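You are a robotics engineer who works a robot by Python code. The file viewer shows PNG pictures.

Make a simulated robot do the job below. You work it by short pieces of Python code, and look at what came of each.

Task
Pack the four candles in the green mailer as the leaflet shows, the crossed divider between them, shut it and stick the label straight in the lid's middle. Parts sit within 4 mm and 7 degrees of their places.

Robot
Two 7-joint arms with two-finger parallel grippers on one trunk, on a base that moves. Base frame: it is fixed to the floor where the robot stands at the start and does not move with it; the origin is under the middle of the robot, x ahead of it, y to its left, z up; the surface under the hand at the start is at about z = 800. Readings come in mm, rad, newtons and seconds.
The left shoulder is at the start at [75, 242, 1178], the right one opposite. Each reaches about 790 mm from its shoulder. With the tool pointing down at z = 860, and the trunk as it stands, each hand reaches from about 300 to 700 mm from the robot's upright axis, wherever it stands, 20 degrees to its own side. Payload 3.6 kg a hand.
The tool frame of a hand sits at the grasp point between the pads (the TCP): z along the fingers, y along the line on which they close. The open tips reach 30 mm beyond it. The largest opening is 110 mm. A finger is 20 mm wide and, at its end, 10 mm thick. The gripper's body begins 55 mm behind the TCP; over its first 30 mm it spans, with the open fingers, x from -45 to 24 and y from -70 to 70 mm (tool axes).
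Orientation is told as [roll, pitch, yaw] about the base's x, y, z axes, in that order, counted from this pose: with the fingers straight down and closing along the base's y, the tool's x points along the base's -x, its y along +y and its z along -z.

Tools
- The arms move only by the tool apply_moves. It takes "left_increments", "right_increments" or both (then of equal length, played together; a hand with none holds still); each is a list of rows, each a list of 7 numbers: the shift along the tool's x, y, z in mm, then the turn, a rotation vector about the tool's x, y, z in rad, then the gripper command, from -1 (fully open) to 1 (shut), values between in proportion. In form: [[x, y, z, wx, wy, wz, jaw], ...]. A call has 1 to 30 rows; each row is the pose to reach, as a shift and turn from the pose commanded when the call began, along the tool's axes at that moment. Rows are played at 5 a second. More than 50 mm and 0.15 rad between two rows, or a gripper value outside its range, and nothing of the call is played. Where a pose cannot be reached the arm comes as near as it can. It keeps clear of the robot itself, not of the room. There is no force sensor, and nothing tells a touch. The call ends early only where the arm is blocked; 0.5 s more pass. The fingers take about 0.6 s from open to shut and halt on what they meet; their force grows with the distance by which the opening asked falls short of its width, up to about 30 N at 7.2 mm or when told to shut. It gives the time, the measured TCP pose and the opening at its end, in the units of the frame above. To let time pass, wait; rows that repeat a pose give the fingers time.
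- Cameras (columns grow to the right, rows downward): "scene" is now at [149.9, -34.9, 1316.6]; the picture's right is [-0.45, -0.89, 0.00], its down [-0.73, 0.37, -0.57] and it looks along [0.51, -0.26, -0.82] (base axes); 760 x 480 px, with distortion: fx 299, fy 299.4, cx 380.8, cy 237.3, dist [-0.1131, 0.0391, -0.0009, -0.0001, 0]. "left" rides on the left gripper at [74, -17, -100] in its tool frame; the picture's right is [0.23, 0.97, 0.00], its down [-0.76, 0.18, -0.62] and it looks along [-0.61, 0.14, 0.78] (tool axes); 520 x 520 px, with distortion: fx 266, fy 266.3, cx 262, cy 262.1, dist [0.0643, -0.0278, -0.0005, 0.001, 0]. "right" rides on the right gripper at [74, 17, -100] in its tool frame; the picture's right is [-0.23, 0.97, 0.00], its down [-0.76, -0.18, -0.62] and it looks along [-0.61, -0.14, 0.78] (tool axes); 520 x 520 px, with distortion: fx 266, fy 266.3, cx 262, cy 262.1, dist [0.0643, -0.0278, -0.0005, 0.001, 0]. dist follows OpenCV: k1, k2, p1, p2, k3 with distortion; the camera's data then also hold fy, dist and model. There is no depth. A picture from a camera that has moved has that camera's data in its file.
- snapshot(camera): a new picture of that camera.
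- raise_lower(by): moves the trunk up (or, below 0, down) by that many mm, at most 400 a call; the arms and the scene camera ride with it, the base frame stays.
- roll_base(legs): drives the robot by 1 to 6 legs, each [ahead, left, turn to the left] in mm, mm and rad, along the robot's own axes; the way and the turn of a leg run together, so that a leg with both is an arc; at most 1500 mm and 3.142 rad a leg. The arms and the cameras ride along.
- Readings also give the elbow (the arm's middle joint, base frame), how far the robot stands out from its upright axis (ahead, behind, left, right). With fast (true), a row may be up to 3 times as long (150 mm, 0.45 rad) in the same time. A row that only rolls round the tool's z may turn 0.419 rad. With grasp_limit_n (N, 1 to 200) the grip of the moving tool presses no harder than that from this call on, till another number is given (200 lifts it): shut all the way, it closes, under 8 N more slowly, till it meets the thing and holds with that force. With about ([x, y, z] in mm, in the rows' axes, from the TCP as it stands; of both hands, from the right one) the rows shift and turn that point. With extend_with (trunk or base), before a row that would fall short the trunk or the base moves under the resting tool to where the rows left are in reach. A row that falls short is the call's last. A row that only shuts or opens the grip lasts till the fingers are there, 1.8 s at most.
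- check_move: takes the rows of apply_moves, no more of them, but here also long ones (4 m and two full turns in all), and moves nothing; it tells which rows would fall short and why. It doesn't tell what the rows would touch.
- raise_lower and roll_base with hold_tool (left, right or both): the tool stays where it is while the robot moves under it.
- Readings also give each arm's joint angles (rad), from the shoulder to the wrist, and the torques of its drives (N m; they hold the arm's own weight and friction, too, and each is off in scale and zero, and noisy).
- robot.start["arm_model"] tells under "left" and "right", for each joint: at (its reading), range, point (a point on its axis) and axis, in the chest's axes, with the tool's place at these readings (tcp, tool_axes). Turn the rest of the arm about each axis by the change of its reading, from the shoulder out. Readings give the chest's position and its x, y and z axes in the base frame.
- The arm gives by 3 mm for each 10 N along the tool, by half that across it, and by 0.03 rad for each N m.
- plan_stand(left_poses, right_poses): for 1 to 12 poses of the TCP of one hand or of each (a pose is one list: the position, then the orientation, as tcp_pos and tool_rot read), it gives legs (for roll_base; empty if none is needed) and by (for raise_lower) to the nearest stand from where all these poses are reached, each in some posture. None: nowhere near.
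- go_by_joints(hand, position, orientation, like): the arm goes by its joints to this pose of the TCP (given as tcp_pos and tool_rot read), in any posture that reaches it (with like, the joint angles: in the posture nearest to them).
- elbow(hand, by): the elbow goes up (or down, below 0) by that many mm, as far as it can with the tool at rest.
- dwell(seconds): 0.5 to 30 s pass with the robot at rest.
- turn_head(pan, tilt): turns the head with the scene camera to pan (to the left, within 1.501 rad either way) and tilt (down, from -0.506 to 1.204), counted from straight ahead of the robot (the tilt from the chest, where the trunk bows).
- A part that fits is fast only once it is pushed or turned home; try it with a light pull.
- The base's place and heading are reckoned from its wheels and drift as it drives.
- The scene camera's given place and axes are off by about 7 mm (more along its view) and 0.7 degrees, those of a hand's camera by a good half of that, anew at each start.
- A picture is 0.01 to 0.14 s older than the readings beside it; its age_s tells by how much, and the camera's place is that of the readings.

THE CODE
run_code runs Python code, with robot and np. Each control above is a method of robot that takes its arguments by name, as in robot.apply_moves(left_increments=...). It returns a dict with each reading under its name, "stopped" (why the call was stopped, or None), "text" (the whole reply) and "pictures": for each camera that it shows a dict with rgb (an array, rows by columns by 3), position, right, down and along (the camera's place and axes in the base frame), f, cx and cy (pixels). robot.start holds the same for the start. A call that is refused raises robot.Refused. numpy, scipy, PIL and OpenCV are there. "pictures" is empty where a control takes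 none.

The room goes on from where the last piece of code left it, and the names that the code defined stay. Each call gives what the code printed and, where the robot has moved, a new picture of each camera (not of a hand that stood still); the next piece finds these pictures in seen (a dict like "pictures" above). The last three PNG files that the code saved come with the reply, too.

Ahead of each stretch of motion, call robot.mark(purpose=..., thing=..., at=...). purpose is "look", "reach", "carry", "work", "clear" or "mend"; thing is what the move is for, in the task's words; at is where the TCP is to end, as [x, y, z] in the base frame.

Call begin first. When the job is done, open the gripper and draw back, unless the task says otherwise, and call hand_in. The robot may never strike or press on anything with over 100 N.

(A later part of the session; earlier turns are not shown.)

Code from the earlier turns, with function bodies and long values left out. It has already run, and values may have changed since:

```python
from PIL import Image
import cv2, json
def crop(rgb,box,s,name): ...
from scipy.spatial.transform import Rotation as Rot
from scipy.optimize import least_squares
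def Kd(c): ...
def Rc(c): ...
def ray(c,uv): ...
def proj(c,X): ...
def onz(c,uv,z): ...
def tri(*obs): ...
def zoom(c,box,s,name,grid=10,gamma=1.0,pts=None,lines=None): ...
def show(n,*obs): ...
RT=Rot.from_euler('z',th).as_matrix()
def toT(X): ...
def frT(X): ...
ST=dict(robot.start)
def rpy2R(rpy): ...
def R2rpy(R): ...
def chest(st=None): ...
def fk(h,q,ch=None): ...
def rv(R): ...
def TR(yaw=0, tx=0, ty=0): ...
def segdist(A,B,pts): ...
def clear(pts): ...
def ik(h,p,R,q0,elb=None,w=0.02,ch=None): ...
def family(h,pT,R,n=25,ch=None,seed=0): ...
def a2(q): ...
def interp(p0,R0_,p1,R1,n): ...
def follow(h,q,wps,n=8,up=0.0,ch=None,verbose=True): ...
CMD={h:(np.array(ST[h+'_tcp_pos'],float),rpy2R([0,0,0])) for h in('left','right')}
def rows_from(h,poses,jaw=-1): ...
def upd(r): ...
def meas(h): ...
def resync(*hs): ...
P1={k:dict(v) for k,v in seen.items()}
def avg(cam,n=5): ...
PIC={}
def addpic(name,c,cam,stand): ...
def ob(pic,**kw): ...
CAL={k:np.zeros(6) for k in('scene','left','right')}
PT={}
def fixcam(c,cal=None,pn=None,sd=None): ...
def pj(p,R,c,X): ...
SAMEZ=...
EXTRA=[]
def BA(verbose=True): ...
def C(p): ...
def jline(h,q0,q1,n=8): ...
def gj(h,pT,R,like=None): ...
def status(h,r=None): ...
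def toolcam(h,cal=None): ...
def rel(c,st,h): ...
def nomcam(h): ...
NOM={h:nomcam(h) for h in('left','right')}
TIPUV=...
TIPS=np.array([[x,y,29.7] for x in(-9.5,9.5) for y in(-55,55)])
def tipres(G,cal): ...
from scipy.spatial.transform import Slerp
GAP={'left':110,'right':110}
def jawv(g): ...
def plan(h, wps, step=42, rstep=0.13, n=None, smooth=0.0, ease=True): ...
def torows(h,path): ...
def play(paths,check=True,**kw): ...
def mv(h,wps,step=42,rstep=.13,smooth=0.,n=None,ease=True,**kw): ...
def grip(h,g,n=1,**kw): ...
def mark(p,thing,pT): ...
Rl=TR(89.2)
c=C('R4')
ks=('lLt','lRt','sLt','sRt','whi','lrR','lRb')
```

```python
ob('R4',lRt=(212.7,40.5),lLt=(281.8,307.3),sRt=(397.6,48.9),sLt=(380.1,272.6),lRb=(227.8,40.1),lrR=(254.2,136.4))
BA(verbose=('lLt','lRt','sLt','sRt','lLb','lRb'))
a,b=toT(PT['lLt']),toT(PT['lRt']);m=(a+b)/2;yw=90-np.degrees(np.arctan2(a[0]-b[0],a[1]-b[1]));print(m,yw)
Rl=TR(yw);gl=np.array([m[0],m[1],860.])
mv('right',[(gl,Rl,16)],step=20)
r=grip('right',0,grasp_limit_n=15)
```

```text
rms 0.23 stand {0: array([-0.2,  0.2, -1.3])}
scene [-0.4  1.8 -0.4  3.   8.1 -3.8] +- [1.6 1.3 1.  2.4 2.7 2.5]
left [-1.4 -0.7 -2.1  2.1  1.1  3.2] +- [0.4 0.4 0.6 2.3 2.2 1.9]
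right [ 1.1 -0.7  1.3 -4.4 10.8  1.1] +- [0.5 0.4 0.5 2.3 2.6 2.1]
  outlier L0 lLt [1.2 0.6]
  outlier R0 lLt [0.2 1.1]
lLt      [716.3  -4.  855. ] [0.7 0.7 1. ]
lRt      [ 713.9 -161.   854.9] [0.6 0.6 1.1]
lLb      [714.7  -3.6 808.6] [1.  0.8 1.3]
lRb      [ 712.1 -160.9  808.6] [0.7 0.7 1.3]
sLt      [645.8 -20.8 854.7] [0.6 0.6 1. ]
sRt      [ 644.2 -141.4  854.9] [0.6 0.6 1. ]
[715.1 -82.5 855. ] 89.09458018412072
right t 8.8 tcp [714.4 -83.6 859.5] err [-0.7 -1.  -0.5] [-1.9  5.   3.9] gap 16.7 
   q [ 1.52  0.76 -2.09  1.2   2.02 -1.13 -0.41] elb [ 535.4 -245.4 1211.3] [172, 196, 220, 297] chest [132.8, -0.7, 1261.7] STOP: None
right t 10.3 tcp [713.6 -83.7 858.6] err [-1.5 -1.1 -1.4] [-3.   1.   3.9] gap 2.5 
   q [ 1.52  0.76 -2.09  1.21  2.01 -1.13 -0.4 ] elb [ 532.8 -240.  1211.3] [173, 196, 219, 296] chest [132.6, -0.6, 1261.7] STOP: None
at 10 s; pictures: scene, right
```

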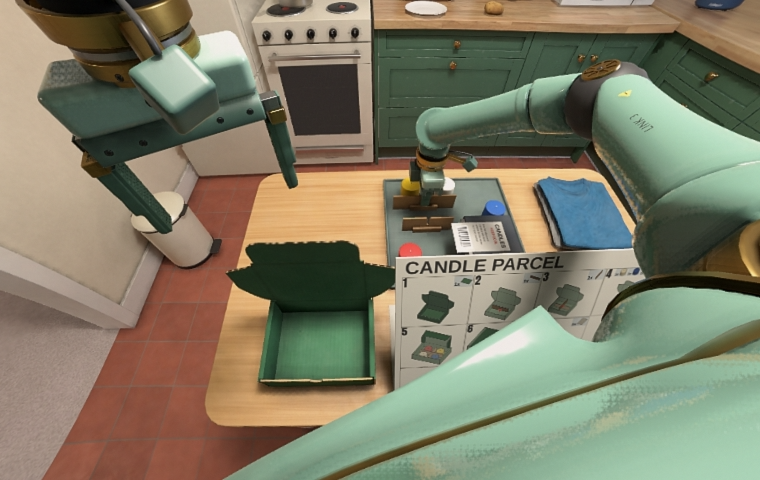

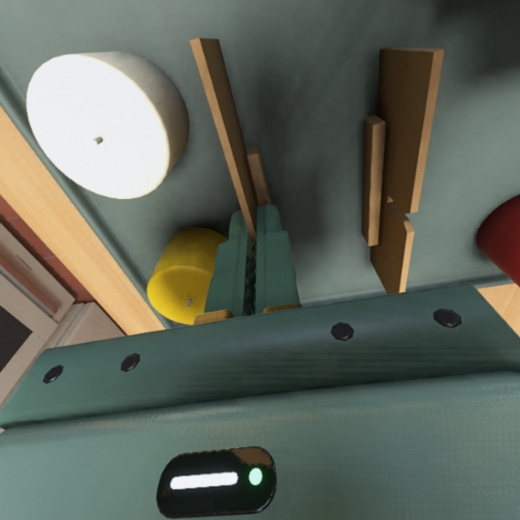

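```python
addpic('R5',avg('right'),'right',1);ST5=dict(ST)
def RZX(z,x):
    z=np.array(z,float);z/=np.linalg.norm(z);x=np.array(x,float);x-=z*(x@z);x/=np.linalg.norm(x);return np.stack([x,np.cross(z,x),z],1)
qR=np.array(ST['right_joint angles']);qL=np.array(ST['left_joint angles'])
for nm,x in(('cam up',[0,0,1]),('cam back',[-1,0,0])):
    print('left',nm)
    Rh=RZX([0,-1,0],x)
    follow('left',qL,[(toT([540,200,1220]),Rh),(toT([560,35,1200]),Rh),(toT([500,35,1200]),Rh),([378,160,1000],TR(0)),([378,160,860],TR(0))])
for nm,x in(('cam down',[0,0,-1]),('cam back',[-1,0,0]),('cam up',[0,0,1])):
    print('right',nm)
    Rh=RZX([0,1,0],x)
    follow('right',qR,[([645,-60,860],TR(90)),([645,-60,1000],TR(90)),(toT([560,-35,1200]),Rh),(toT([560,-130,1200]),Rh),([557,-28,1000],TR(0)),([557,-28,860],TR(0))])
```

```text
left cam up
  [ 412.   402.3 1220. ] [ 0.68  0.9  -0.32  1.81  2.84 -1.4   2.46] elb [  69.1  554.5 1107.1] [501, 614, 581, 530] min 419 err 0.0
  [ 497.3  259.7 1200. ] [ 0.83  0.55 -0.61  1.83  2.35 -1.08  2.53] elb [ 168.3  500.2 1073.9] [490, 494, 433, 386] min 433 err 0.0
  [ 442.5  235.3 1200. ] [ 0.73  0.64 -0.6   2.09  2.24 -0.95  2.6 ] elb [ 130.3  511.9 1066. ] [498, 506, 413, 364] min 413 err 0.0
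  [ 378  160 1000] [ 1.24  0.2  -1.43  2.04  2.02 -2.25  2.16] elb [ 288.5  430.  1136.2] [430, 344, 194, 162] min 194 err 0.0
  [378 160 860] [ 0.86  0.22 -1.45  1.82  1.49 -2.06  1.79] elb [ 226.6  406.5 1039.9] [413, 324, 139, 135] min 139 err 0.0
left cam back
  [ 412.   402.3 1220. ] [ 0.68  0.9  -0.32  1.81  2.84 -1.4   0.89] elb [  69.   554.5 1107.1] [501, 614, 581, 530] min 417 err 0.0
  [ 497.3  259.7 1200. ] [ 0.83  0.55 -0.61  1.83  2.35 -1.08  0.95] elb [ 168.3  500.2 1073.9] [490, 494, 433, 386] min 433 err 0.0
  [ 442.5  235.3 1200. ] [ 0.73  0.64 -0.6   2.09  2.24 -0.95  1.03] elb [ 130.2  511.9 1066. ] [498, 506, 413, 364] min 413 err 0.0
  [ 378  160 1000] [ 1.46  0.21 -1.63  2.04  1.97 -1.91  2.03] elb [ 304.8  440.  1196.8] [445, 362, 194, 162] min 194 err 0.0
  [378 160 860] [ 1.13  0.21 -1.73  1.82  1.54 -1.75  1.81] elb [ 269.4  423.9 1098.3] [424, 335, 139, 135] min 139 err 0.0
right cam down
  [645 -60 860] [ 1.59  0.81 -2.17  1.55  1.81 -1.07 -0.1 ] elb [ 531.8 -259.5 1226.6] [182, 201, 202, 227] min 174 err 0.0
  [ 645  -60 1000] [ 1.93  0.94 -2.16  1.77  2.06 -1.39  0.  ] elb [ 516.4 -295.6 1298.4] [226, 260, 258, 240] min 188 err 0.0
  [ 525.8  195.8 1200. ] [ 1.21  0.78 -1.17  1.83  2.84 -0.73 -1.14] elb [ 520.7 -253.3 1166.7] [137, 152, 188, 220] min 137 err 0.0
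  [ 564.5  109.  1200. ] [ 0.94  0.89 -0.78  1.79  2.84 -1.09 -0.95] elb [ 487.2 -300.7 1135.6] [103, 107, 166, 246] min 103 err 0.0
  [ 557  -28 1000] [ 1.44  1.01 -1.54  2.08  1.95 -1.8   2.06] elb [ 507.5 -311.8 1218.8] [174, 187, 192, 159] min 120 err 0.0
  [557 -28 860] [ 1.13  0.91 -1.59  1.86  1.55 -1.49  1.88] elb [ 498.3 -293.  1150.9] [119, 125, 129, 138] min 119 err 0.0
right cam back
  [645 -60 860] [ 1.59  0.81 -2.17  1.55  1.81 -1.07 -0.1 ] elb [ 531.8 -259.5 1226.6] [182, 201, 202, 227] min 174 err 0.0
  [ 645  -60 1000] [ 1.93  0.94 -2.16  1.77  2.06 -1.39  0.  ] elb [ 516.4 -295.6 1298.4] [226, 260, 258, 240] min 188 err 0.0
  [ 525.8  195.8 1200. ] [ 1.21  0.78 -1.17  1.83  2.84 -0.73  0.44] elb [ 520.4 -253.1 1165.7] [136, 151, 188, 220] min 136 err 0.0
  [ 564.5  109.  1200. ] [ 0.93  0.89 -0.78  1.79  2.84 -1.09  0.63] elb [ 487.2 -300.7 1135.5] [103, 107, 166, 246] min 103 err 0.0
  [ 557  -28 1000] [ 1.37  1.01 -1.47  2.08  1.95 -1.85  2.07] elb [ 505.5 -312.3 1209.1] [167, 178, 190, 159] min 121 err 0.0
  [557 -28 860] [ 1.07  0.91 -1.51  1.86  1.55 -1.54  1.88] elb [ 493.1 -295.1 1141.5] [110, 115, 124, 138] min 110 err 0.0
right cam up
  [645 -60 860] [ 1.59  0.81 -2.17  1.55  1.81 -1.07 -0.1 ] elb [ 531.8 -259.5 1226.6] [182, 201, 202, 227] min 174 err 0.0
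  [ 645  -60 1000] [ 1.93  0.94 -2.16  1.77  2.06 -1.39  0.  ] elb [ 516.4 -295.6 1298.4] [226, 260, 258, 240] min 188 err 0.0
  [ 525.8  195.8 1200. ] [ 0.71  0.31 -0.34  1.83  2.2  -1.4   2.74] elb [ 451.1 -157.8 1031.7] [11, 43, 99, 220] min 11 err 31.6
  [ 564.5  109.  1200. ] [ 0.66  0.49 -0.2   1.79  2.48 -1.54  2.71] elb [ 454.4 -219.8 1043. ] [18, 42, 116, 246] min 10 err 0.0
  [ 557  -28 1000] [ 0.76  0.79 -0.68  2.08  2.15 -2.58  2.38] elb [ 468.9 -285.6 1091.6] [60, 65, 115, 159] min 39 err 0.0
  [557 -28 860] [ 0.34  0.52 -0.45  1.86  1.45 -2.32  1.82] elb [ 382.1 -253.   998.8] [7, 7, 59, 138] min 7 err 0.0
at 10 s; pictures: none, as the robot has not moved
```

```python
def TW(ax,deg,R): return RT@Rot.from_euler(ax,deg,degrees=True).as_matrix()@RT.T@R
Rb=TR(89.2)
wr=[([gl[0],gl[1],915],Rl,0),([690,-50,1040],Rl,0),([560,90,1130],Rb,0),([420,160,1130],Rb,0),([378,160,1060],Rb,0)]
Rlw=TW('x',-30,TR(0))
wl=[([320,400,1205],Rlw,40)]
follow('right',ST['right_joint angles'],[(w[0],w[1]) for w in wr]+[([378,160,855],Rb)])
follow('left',ST['left_joint angles'],[(w[0],w[1]) for w in wl])
mark('carry','long divider strip',[378,160,853])
pr=plan('right',[([gl[0],gl[1],885],Rl,0)],n=2,ease=False)
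sv=CMD['right'];CMD['right']=pr[-1][:2];pr+=plan('right',wr,smooth=1.0);CMD['right']=sv
r=play({'right':pr,'left':plan('left',wl,n=11)})
```

```text
[715.1 -82.5 915. ] [ 1.65  0.82 -2.1   1.33  2.05 -1.24 -0.33] elb [ 533.1 -259.8 1243.8] [193, 221, 240, 297] min 175 err 0.0
  [ 690  -50 1040] [ 1.96  0.86 -2.11  1.56  2.21 -1.5  -0.08] elb [ 524.3 -273.2 1310.8] [231, 277, 293, 296] min 199 err 0.0
  [ 560   90 1130] [ 2.19  0.55 -2.07  1.83  2.42 -1.53  0.42] elb [ 520.4 -188.  1390.1] [260, 345, 305, 259] min 235 err 0.0
  [ 420  160 1130] [ 2.27  0.24 -1.98  2.    2.43 -1.35  0.77] elb [ 494.6  -98.4 1427.1] [268, 351, 296, 248] min 261 err 0.0
  [ 378  160 1060] [ 2.17  0.12 -2.05  2.1   2.18 -1.17  0.95] elb [ 497.3  -56.8 1400.3] [265, 305, 239, 198] min 239 err 0.0
  [378 160 855] [ 1.68 -0.04 -2.34  1.84  1.6  -0.97  1.08] elb [ 508.2   -4.2 1244.8] [193, 140, 101, 135] min 101 err 0.0
  [ 320  400 1205] [ 1.85  1.18 -1.43  2.04  2.84 -1.89  1.14] elb [  58.   593.9 1291.3] [501, 671, 572, 524] min 407 err 2.5
right t 15.2 tcp [ 377.8  160.7 1058.6] err [-0.2  0.7 -1.4] [-3. -1.  2.] gap 2.6 
   q [ 2.17  0.12 -2.05  2.11  2.18 -1.16  0.95] elb [ 497.9  -56.4 1399.6] [264, 305, 239, 198] chest [133.9, 0.0, 1260.6] STOP: None
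left t 15.2 tcp [ 319.9  398.  1206. ] err [-0.1 -2.   1. ] [ 0.6 -3.  -2.1] gap 40.6 
   q [ 1.88  1.18 -1.45  2.03  2.87 -1.9   1.14] elb [  62.6  593.3 1295.1] [500, 671, 573, 525] chest [133.9, 0.0, 1260.6] STOP: None
at 15 s; pictures: scene, right, left
```

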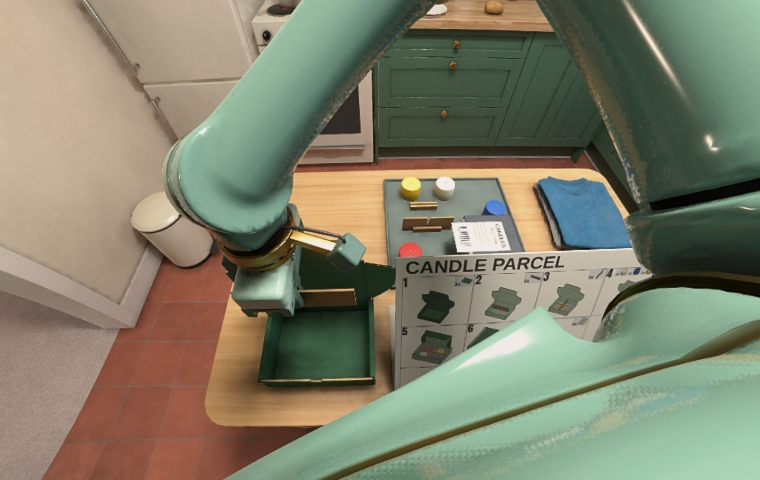

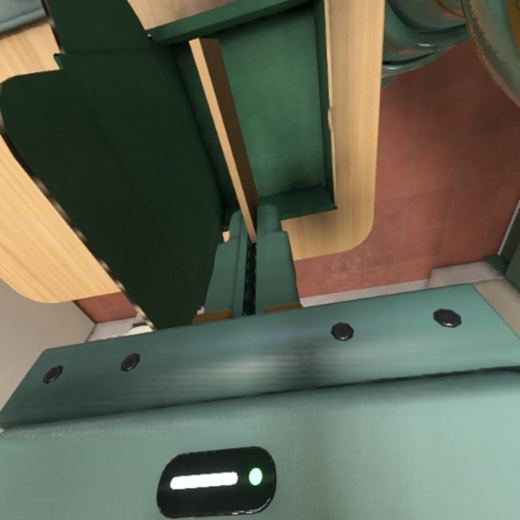

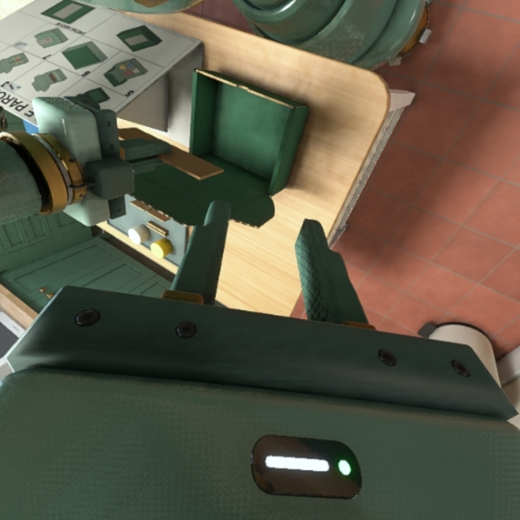

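```python
addpic('R6',avg('right',8),'right',1);addpic('L6',avg('left',8),'left',1);addpic('S6',avg('scene',8),'scene',1);ST6=dict(ST)
ks=('wFL','wFR','fBL','spot','earL','earR','earRk','earLk','base','leafTL')
zoom(C('R6'),(135,0,355,245),5.5,'a.png',gamma=0.55,pts=[PT[k] for k in ks])
zoom(C('L6'),(150,55,320,235),7,'b.png',gamma=0.55,pts=[PT[k] for k in ks])
zoom(C('R6'),(0,0,200,340),4,'c.png',gamma=0.55,pts=[PT[k] for k in ks])
```

```text
at 15 s; pictures: a.png, b.png, c.png
```

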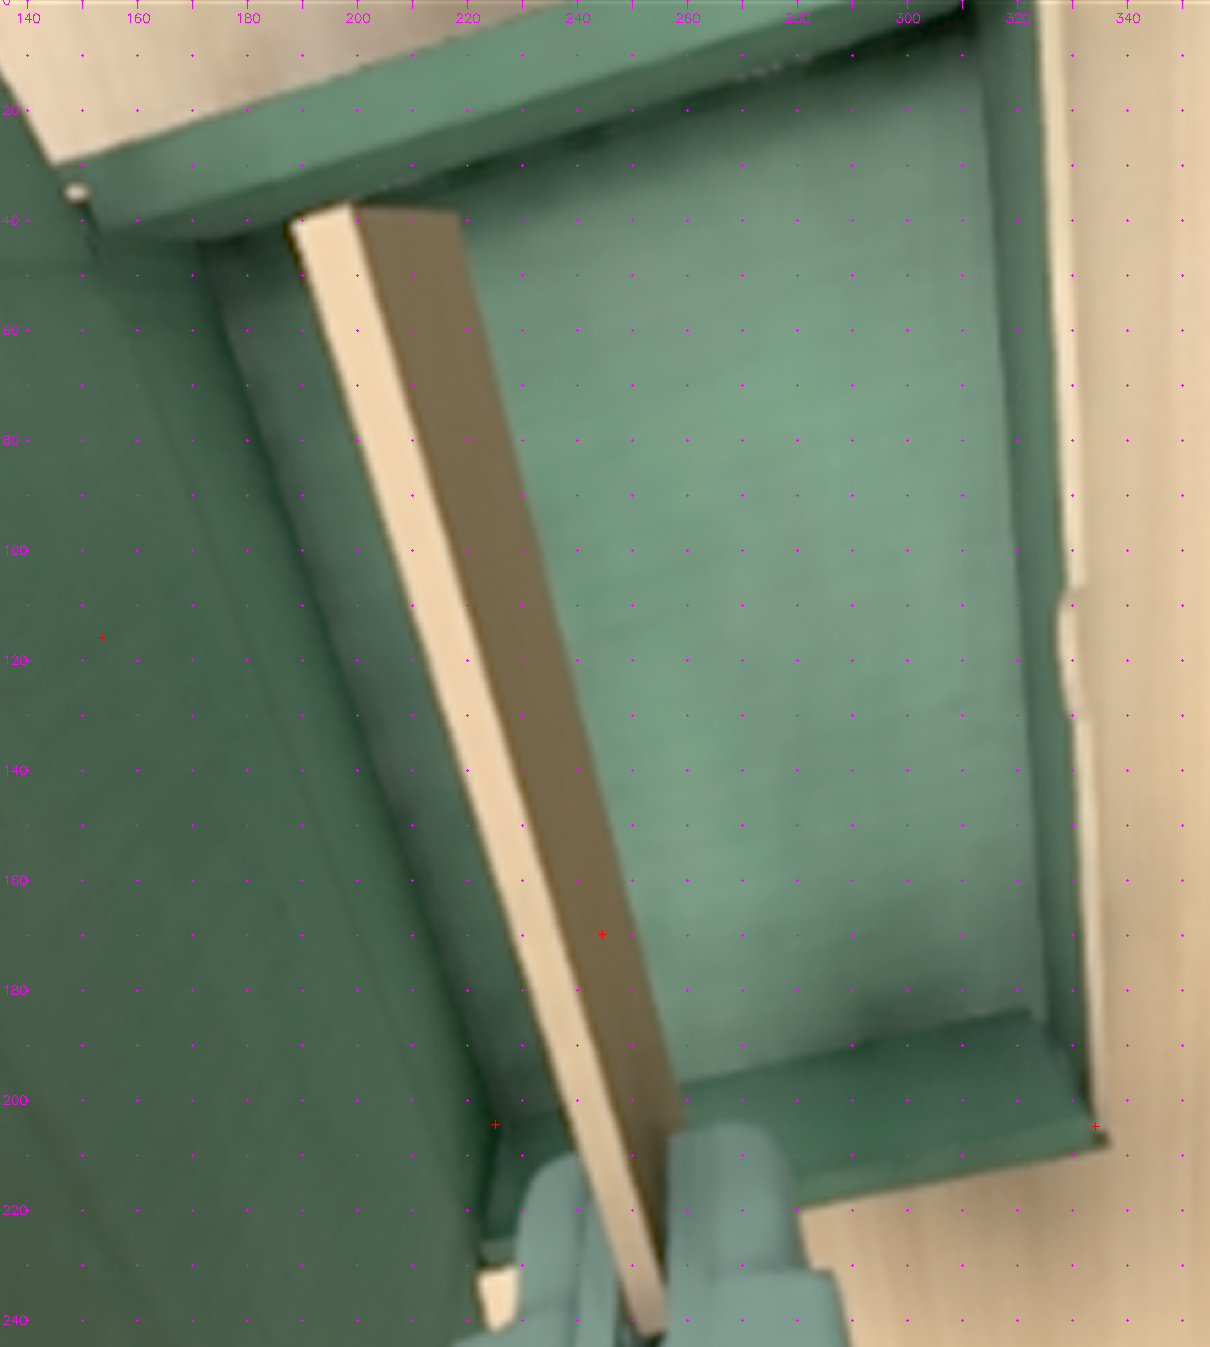

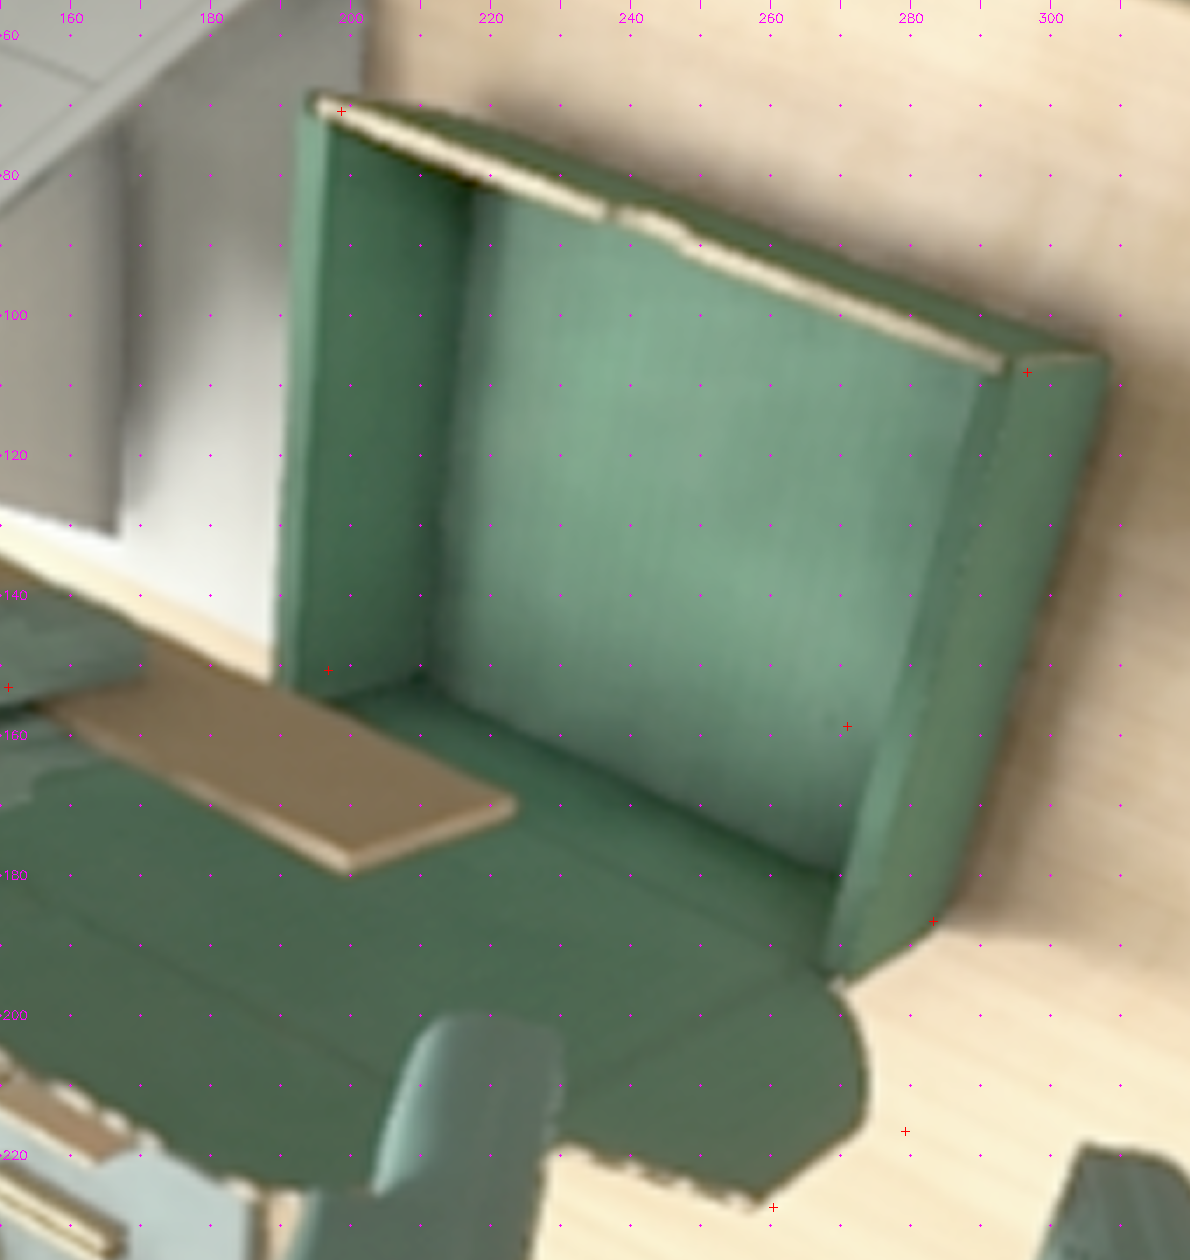

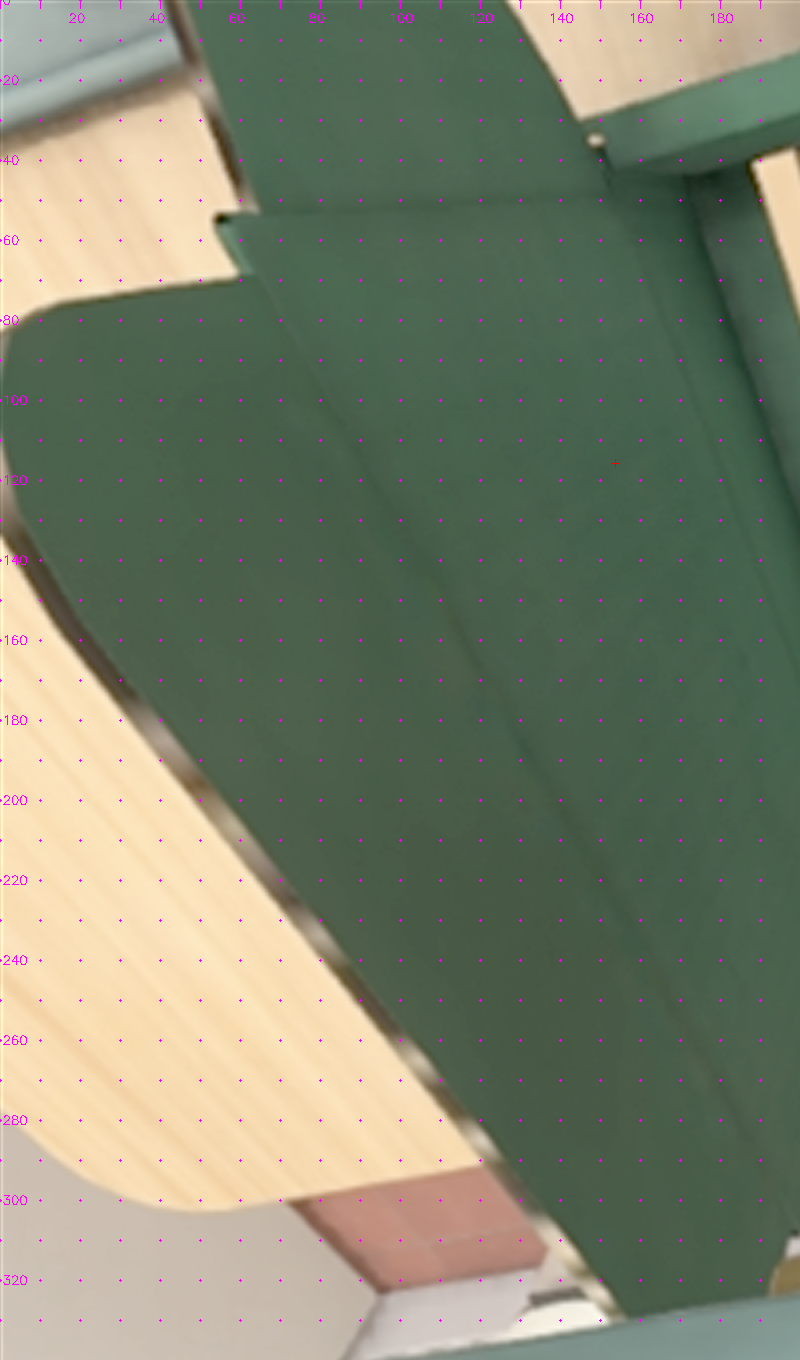

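```python
ob('R6',wFL=(334.2,205.6),fBL=(225.5,204),fBR=(171.3,43.5),lidR=(54,55),fFL=(321.7,183.2))
ob('L6',wFL=(292.8,107.3),wFR=(195.3,70),earL=(257.5,227),earLk=(273.3,216),fBR=(210.5,151.5))
ob('L2',fBR=(184.5,73),fFL=(328.6,75.3),lidR=(141.5,97),fBL=(273,150))
ob('S2',lidR=(363.2,260.5));ob('S0',lidR=(340.2,193))
SAMEZ[3]=['spot','fBL','fBR','fFL']
BA(verbose=('wFL','wFR','fBL','fBR','fFL','spot','earL','earR','earLk','earRk','lidR','base','leafTL','sLt','sRt'))
EO=[]
def eo(pic,**kw):
    for k,v in kw.items():
        for uv in v: EO.append((pic,k,uv))
eo('R6',fB=[(171.5,45),(224.5,201)],fF=[(312.3,10),(325.7,186)],fL=[(260,196.6),(321.5,183.3)],fR=[(171.3,43.5),(270,13.5)],tF=[(325.3,5),(331,100),(331.6,135),(334.2,200)],tRi=[(153.5,42.5),(288,0)],tRo=[(145,30),(236,0)],tLo=[(281,220),(336.7,208.3)],hinge=[(153,48),(222,226)])
eo('S2',fB=[(282,312.2),(366,310.3)],fL=[(282,312.2),(274.5,378)],tRi=[(367.8,300),(369.2,376)],tRo=[(372.3,299),(375.3,376)],tLi=[(274,301),(262.3,378)],tLo=[(270,300),(257.8,379)],tF=[(259.6,380.4),(372.3,378.2)],hinge=[(275,300.7),(366,298.8)])
eo('S0',fB=[(261,266.2),(348,264.3)],fL=[(261,266.2),(250.6,326)],tRi=[(349.7,250),(348.5,324)],tLo=[(247.5,250),(229,326)],tF=[(230.6,328.1),(351.6,326)],hinge=[(252,250),(348,247.6)])
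eo('L2',fB=[(184.5,73),(273,150)],fL=[(273,150),(328.5,75.3)],fF=[(264.5,0),(331,74)],tLi=[(274,160),(336.5,77.5)],tLo=[(276.5,163),(344,80)],tRi=[(173.5,77),(209,0)],tRo=[(169.5,73),(199.5,0)],tF=[(272,0),(341.5,77.4)])
eo('L6',fB=[(210.5,151.5),(269,180.5)],fR=[(210.5,151.5),(217.7,82)],tRi=[(196.8,73),(192.5,153)],tRo=[(193,70),(189,150)],tF=[(195.3,70),(292.8,107.3)],tLi=[(289.7,109),(267.5,192)])
def boxpt(b,u,v,z):
    a=np.radians(b[2]);return np.array([b[0]+u*np.cos(a)-v*np.sin(a),b[1]+u*np.sin(a)+v*np.cos(a),z])
def boxedges(b):
    D,W,zf,zt,ts,zh=b[3:9];d,w=D/2,W/2;B=lambda *a:frT(boxpt(b,*a))
    return dict(fB=(B(d,-w,zf),B(d,w,zf)),fF=(B(-d,-w,zf),B(-d,w,zf)),fL=(B(-d,w,zf),B(d,w,zf)),fR=(B(-d,-w,zf),B(d,-w,zf)),tF=(B(-d-1.6,-w-ts,zt),B(-d-1.6,w+ts,zt)),
      tRi=(B(-d,-w,zt),B(d,-w,zt)),tRo=(B(-d,-w-ts,zt),B(d,-w-ts,zt)),tLi=(B(-d,w,zt),B(d,w,zt)),tLo=(B(-d,w+ts,zt),B(d,w+ts,zt)),hinge=(B(d,-w,zh),B(d,w,zh)))
def lineres(c,uv,A,B):
    n=np.cross(A-c['position'],B-c['position']);n/=np.linalg.norm(n);return float(ray(c,uv)@n*c['f'])
def fitbox(EO,b0,free=None):
    cs={p:C(p) for p in {e[0] for e in EO}};b0=np.array(b0,float);free=list(range(len(b0))) if free is None else free
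    def f(x):
        b=b0.copy();b[free]=x;E=boxedges(b);return [lineres(cs[p],uv,*E[k]) for p,k,uv in EO]
    s=least_squares(f,b0[free],loss='soft_l1',f_scale=.6);b=b0.copy();b[free]=s.x
    print('box',a2(b),'rms',np.std(s.fun).round(2),[(e[0],e[1],round(r,1)) for e,r in zip(EO,s.fun) if abs(r)>.9]);return b
BOX=fitbox(EO,[377,160,-0.8,146,180,800,856,9,856])
for p,box,s,n in(('R6',(135,0,355,245),5,'a.png'),('S2',(240,280,395,395),8,'b.png')): zoom(C(p),box,s,n,gamma=.55,lines=boxedges(BOX).values(),grid=0)
```

```text
rms 0.25 stand {0: array([ 0.4,  0.2, -2.5])}
scene [-0.5  1.2  0.3  2.8  8.  -2. ] +- [1.3 1.1 1.  2.2 2.3 2.1]
left [-1.6 -0.8 -2.2  1.6  2.3  3.2] +- [0.4 0.4 0.5 1.9 1.9 1.7]
right [ 1.  -0.6  1.1 -4.2 11.   1.9] +- [0.5 0.4 0.5 2.  2.3 1.8]
  outlier L0 lLt [1.3 0.6]
spot     [408.6 206.  803.7] [0.9 0.8 2.1]
fBL      [449.6 247.1 803.7] [1.1 0.8 2.1]
earL     [451.8 294.3 977.7] [0.9 0.7 1.2]
sLt      [645.8 -21.  855.2] [0.6 0.6 0.9]
sRt      [ 644.1 -141.5  855.4] [0.6 0.5 0.9]
wFL      [306.2 253.8 862.1] [0.7 0.8 1.5]
wFR      [303.3  63.3 862. ] [0.6 0.7 1.5]
leafTL   [ 419.4   24.8 1059.3] [1.1 1.1 1.7]
earLk    [452.2 294.7 922.9] [1.  0.8 1.6]
earR     [446.9  19.8 980.6] [0.6 0.9 1.7]
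base     [456.8  24.4 802.4] [0.6 0.6 1.2]
earRk    [446.4  18.7 927.3] [0.7 1.  2. ]
fBR      [444.9  66.9 803.7] [0.7 0.8 2.1]
lidR     [451.9  69.3 999.7] [0.7 0.7 1.5]
fFL      [311.  249.  803.7] [0.8 1.1 2.1]
box [376.66 157.47  -0.88 141.75 180.41 803.98 862.68   8.85 865.28] rms 0.48 [('R6', 'fF', np.float64(-1.0)), ('R6', 'fR', np.float64(-0.9)), ('R6', 'tF', np.float64(-1.0)), ('R6', 'hinge', np.float64(-1.1)), ('L2', 'fB', np.float64(-0.9)), ('L2', 'tLo', np.float64(1.3))]
at 15 s; pictures: a.png, b.png
```

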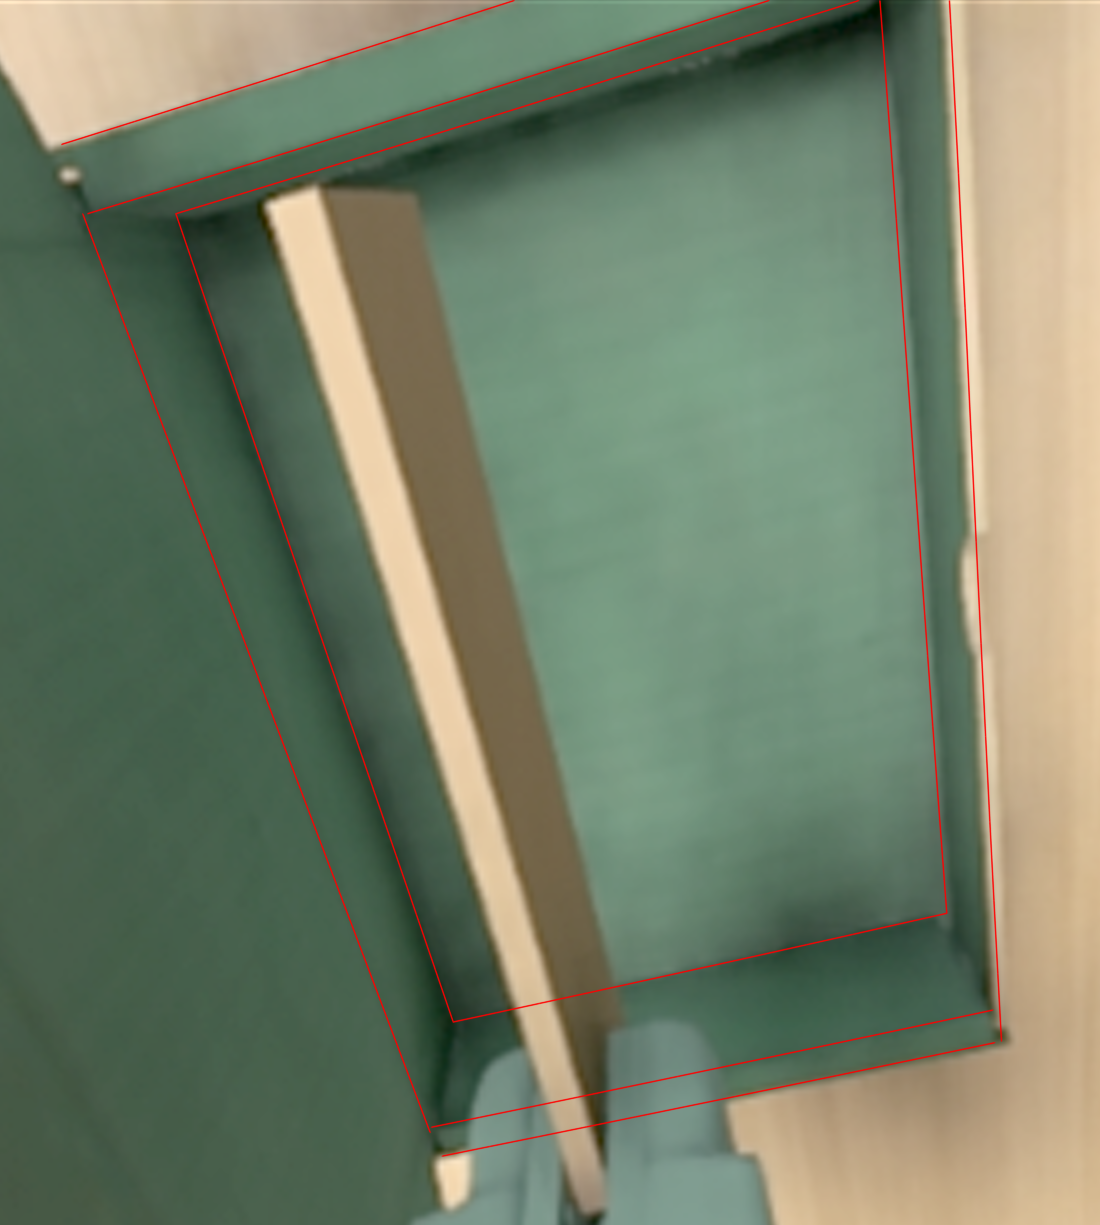

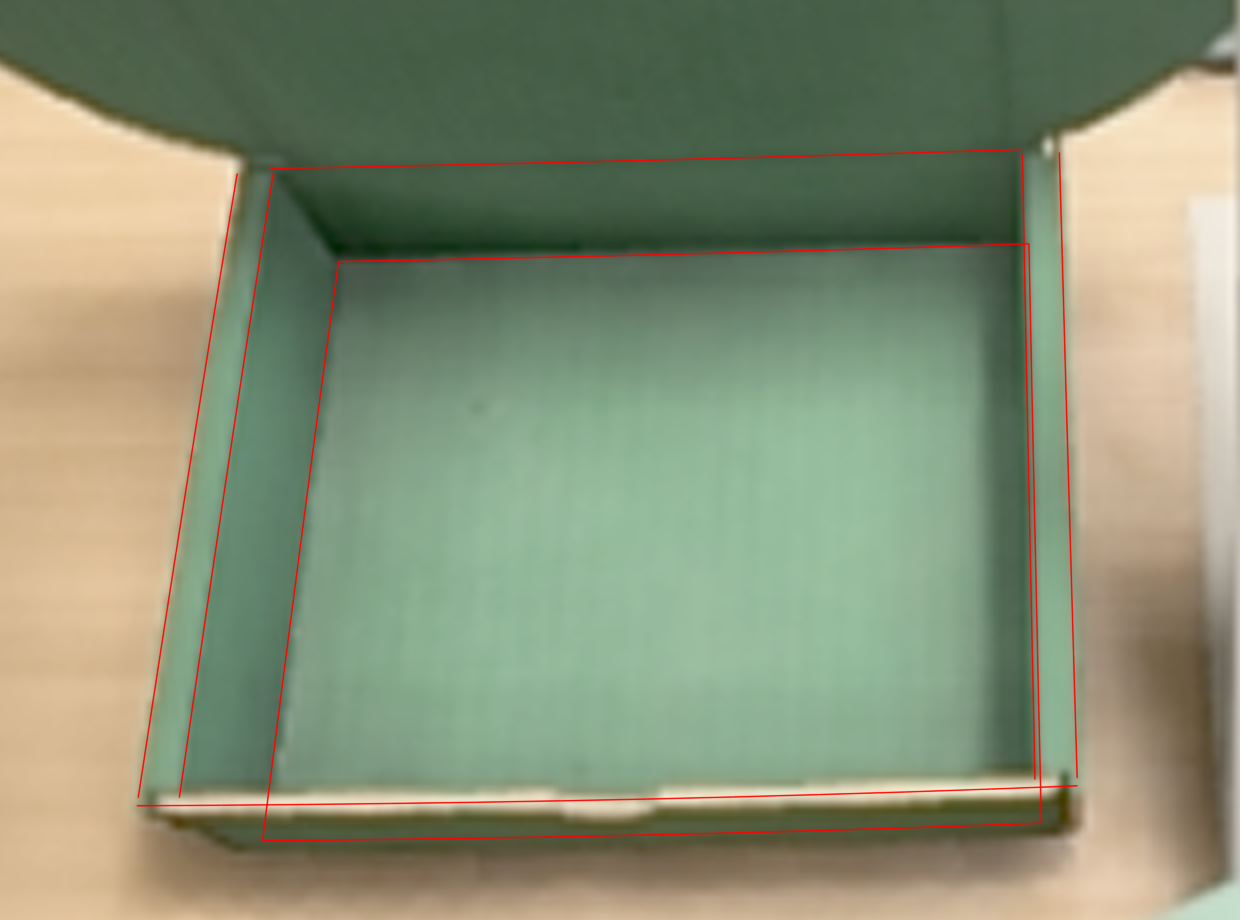

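```python
addpic('S1',P1['scene'],'scene',0)
TLp=PT['leafTL'];BLp=tri((C('S0'),(376,359)),(C('L0'),(205,6)))[0];BLp=onz(C('S0'),(376,359),801.5)
TRp=onz(C('S0'),(684,175),TLp[2]);print(toT(BLp),toT(TRp))
eu=(TRp-TLp)/np.linalg.norm(TRp-TLp);ev=BLp-TLp;ev-=eu*(ev@eu);print(np.linalg.norm(ev),np.linalg.norm(TRp-TLp));ev/=np.linalg.norm(ev)
def rect(p,box,s,gamma=.8):
    c=C(p);u0,v0,u1,v1=box;U,V=np.meshgrid(np.arange(u0,u1,1/s),np.arange(v0,v1,1/s))
    X=TLp+U.reshape(-1,1)*eu+V.reshape(-1,1)*ev;q=pj(c['position'],Rc(c),c,X).astype(np.float32).reshape(*U.shape,2)
    im=cv2.remap(c['rgb'],q[...,0],q[...,1],cv2.INTER_LANCZOS4);return (255*(im/255.)**gamma).astype(np.uint8)
Image.fromarray(rect('S0',(-5,-5,430,305),3.2)).save('a.png')
bx=(10,120,110,215)
Image.fromarray(np.vstack([np.hstack([rect(p,bx,7) for p in('S0','L0')]),np.hstack([rect(p,bx,7) for p in('L1','L6')])])).save('b.png')
```

```text
[264.8  27.5 801.5] [ 412.6 -402.4 1059.3]
300.6494565013833 427.22417153549577
at 15 s; pictures: a.png, b.png
```

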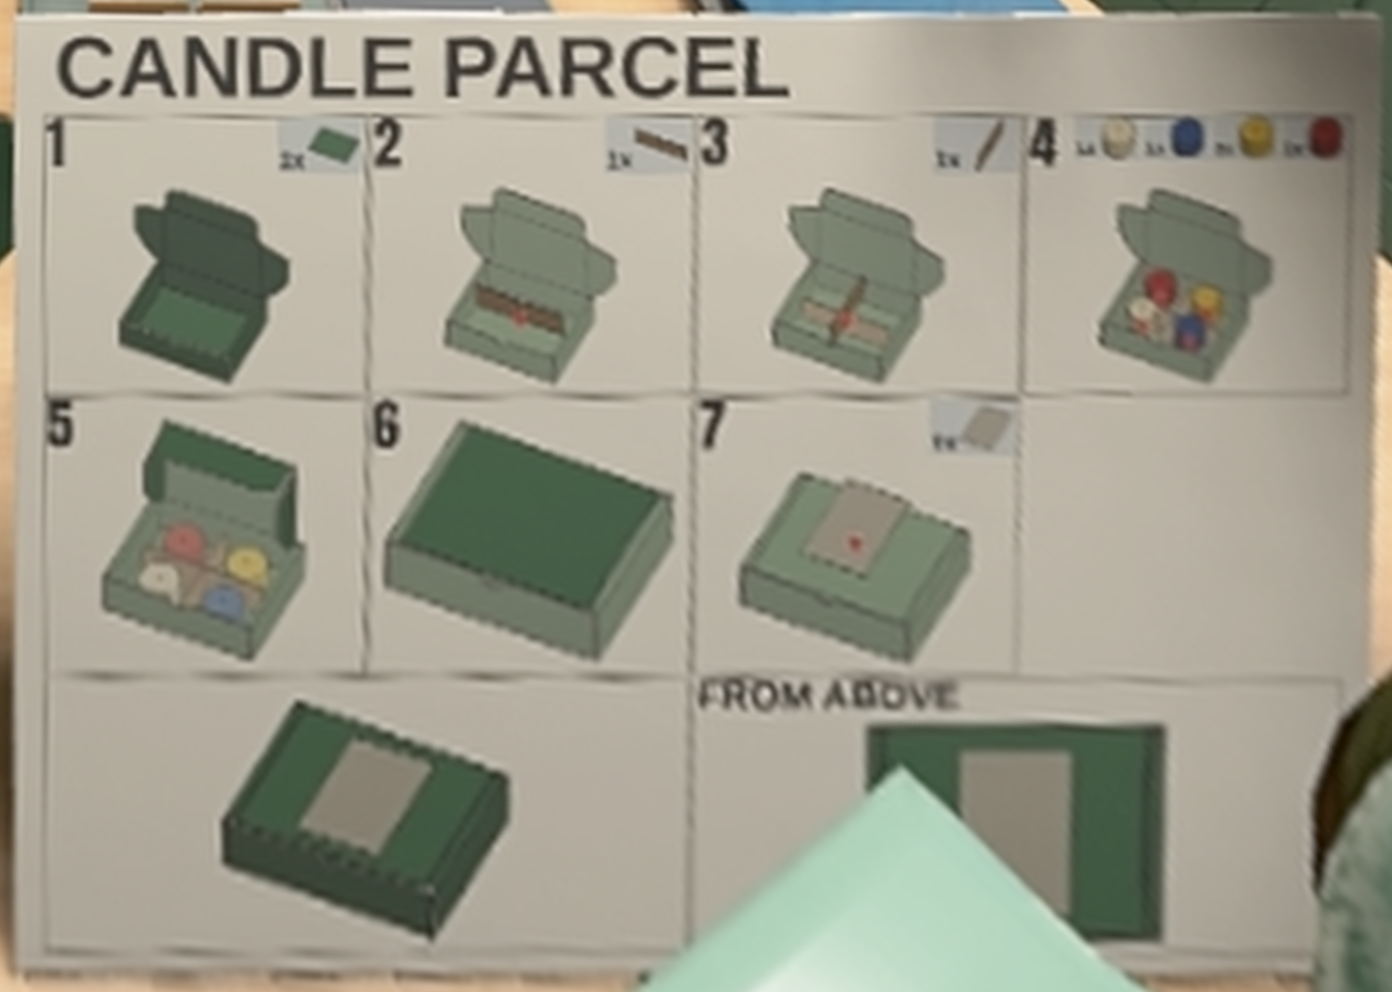

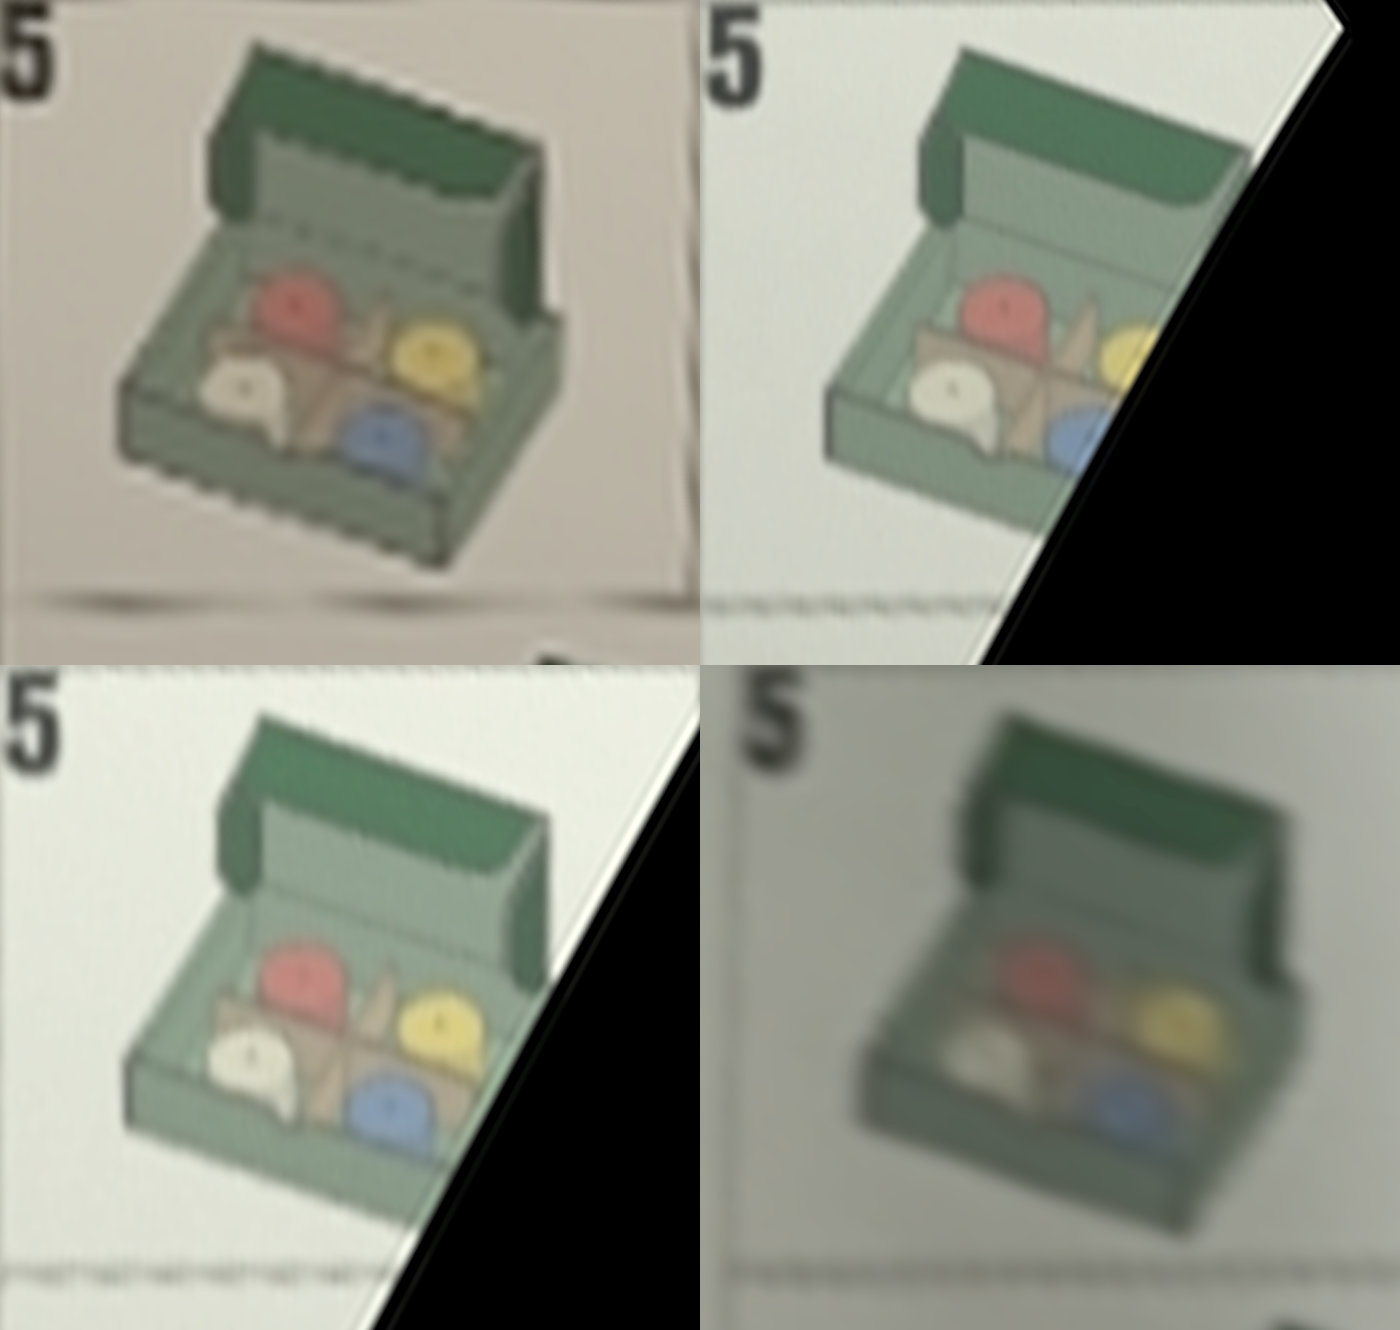

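```python
def gridim(im,name,g=50):
    im=im.copy()
    for x in range(0,im.shape[1],g):
        for y in range(0,im.shape[0],g): cv2.circle(im,(x,y),1,(255,0,255),-1)
        if x%(2*g)==0: cv2.putText(im,str(x),(x-12,12),0,.42,(255,0,255),1)
    for y in range(0,im.shape[0],2*g): cv2.putText(im,str(y),(2,y+4),0,.42,(255,0,255),1)
    Image.fromarray(im).save(name)
def stretch(im):
    a=im.astype(float);return np.clip((a-60)*1.5,0,255).astype(np.uint8)
bx=(22,140,97,205)
gridim(stretch(rect('L1',bx,16,1)),'a.png');gridim(stretch(rect('S0',bx,16,.8)),'b.png')
def colmask(c,name):
    h=cv2.cvtColor(c['rgb'],cv2.COLOR_RGB2HSV).astype(int);H,S,V=h[...,0],h[...,1],h[...,2]
    return dict(whi=(S<35)&(V>215),red=((H<6)|(H>172))&(S>110),blu=(H>100)&(H<120)&(S>90),yel=(H>21)&(H<35)&(S>110))[name]
def circ(X,r,z,n=60):
    a=np.linspace(0,2*np.pi,n,endpoint=False);return np.c_[X[0]+r*np.cos(a),X[1]+r*np.sin(a),np.full(n,z)]
def contour(c,name,X):
    m=colmask(c,name).astype(np.uint8);m=cv2.morphologyEx(m,cv2.MORPH_CLOSE,np.ones((3,3)))
    cs=cv2.findContours(m,cv2.RETR_EXTERNAL,cv2.CHAIN_APPROX_NONE)[0];q=proj(c,X)
    return max(cs,key=lambda k:cv2.pointPolygonTest(k,(float(q[0]),float(q[1])),True)).reshape(-1,2).astype(float)
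cc={p:(C(p),contour(C(p),'whi',PT['whi'])) for p in('R3','R4','R2','R0')}
def f(x): return np.concatenate([np.linalg.norm(onz(c,k,x[2])[:,:2]-x[:2],axis=1)-x[3]+.5*np.linalg.norm(c['position']-PT['whi'])/c['f']*.9 for c,k in cc.values()])
s=least_squares(f,[*PT['whi'][:2],848,23],loss='soft_l1',f_scale=.4);print(toT(s.x[:3]),s.x[3],np.median(np.abs(s.fun)),toT(PT['whi']))
```

```text
[ 760.9 -143.4  848.2] 24.580484962469335 0.19744950775145648 [ 760.2 -143.1  852.3]
at 15 s; pictures: a.png, b.png
```

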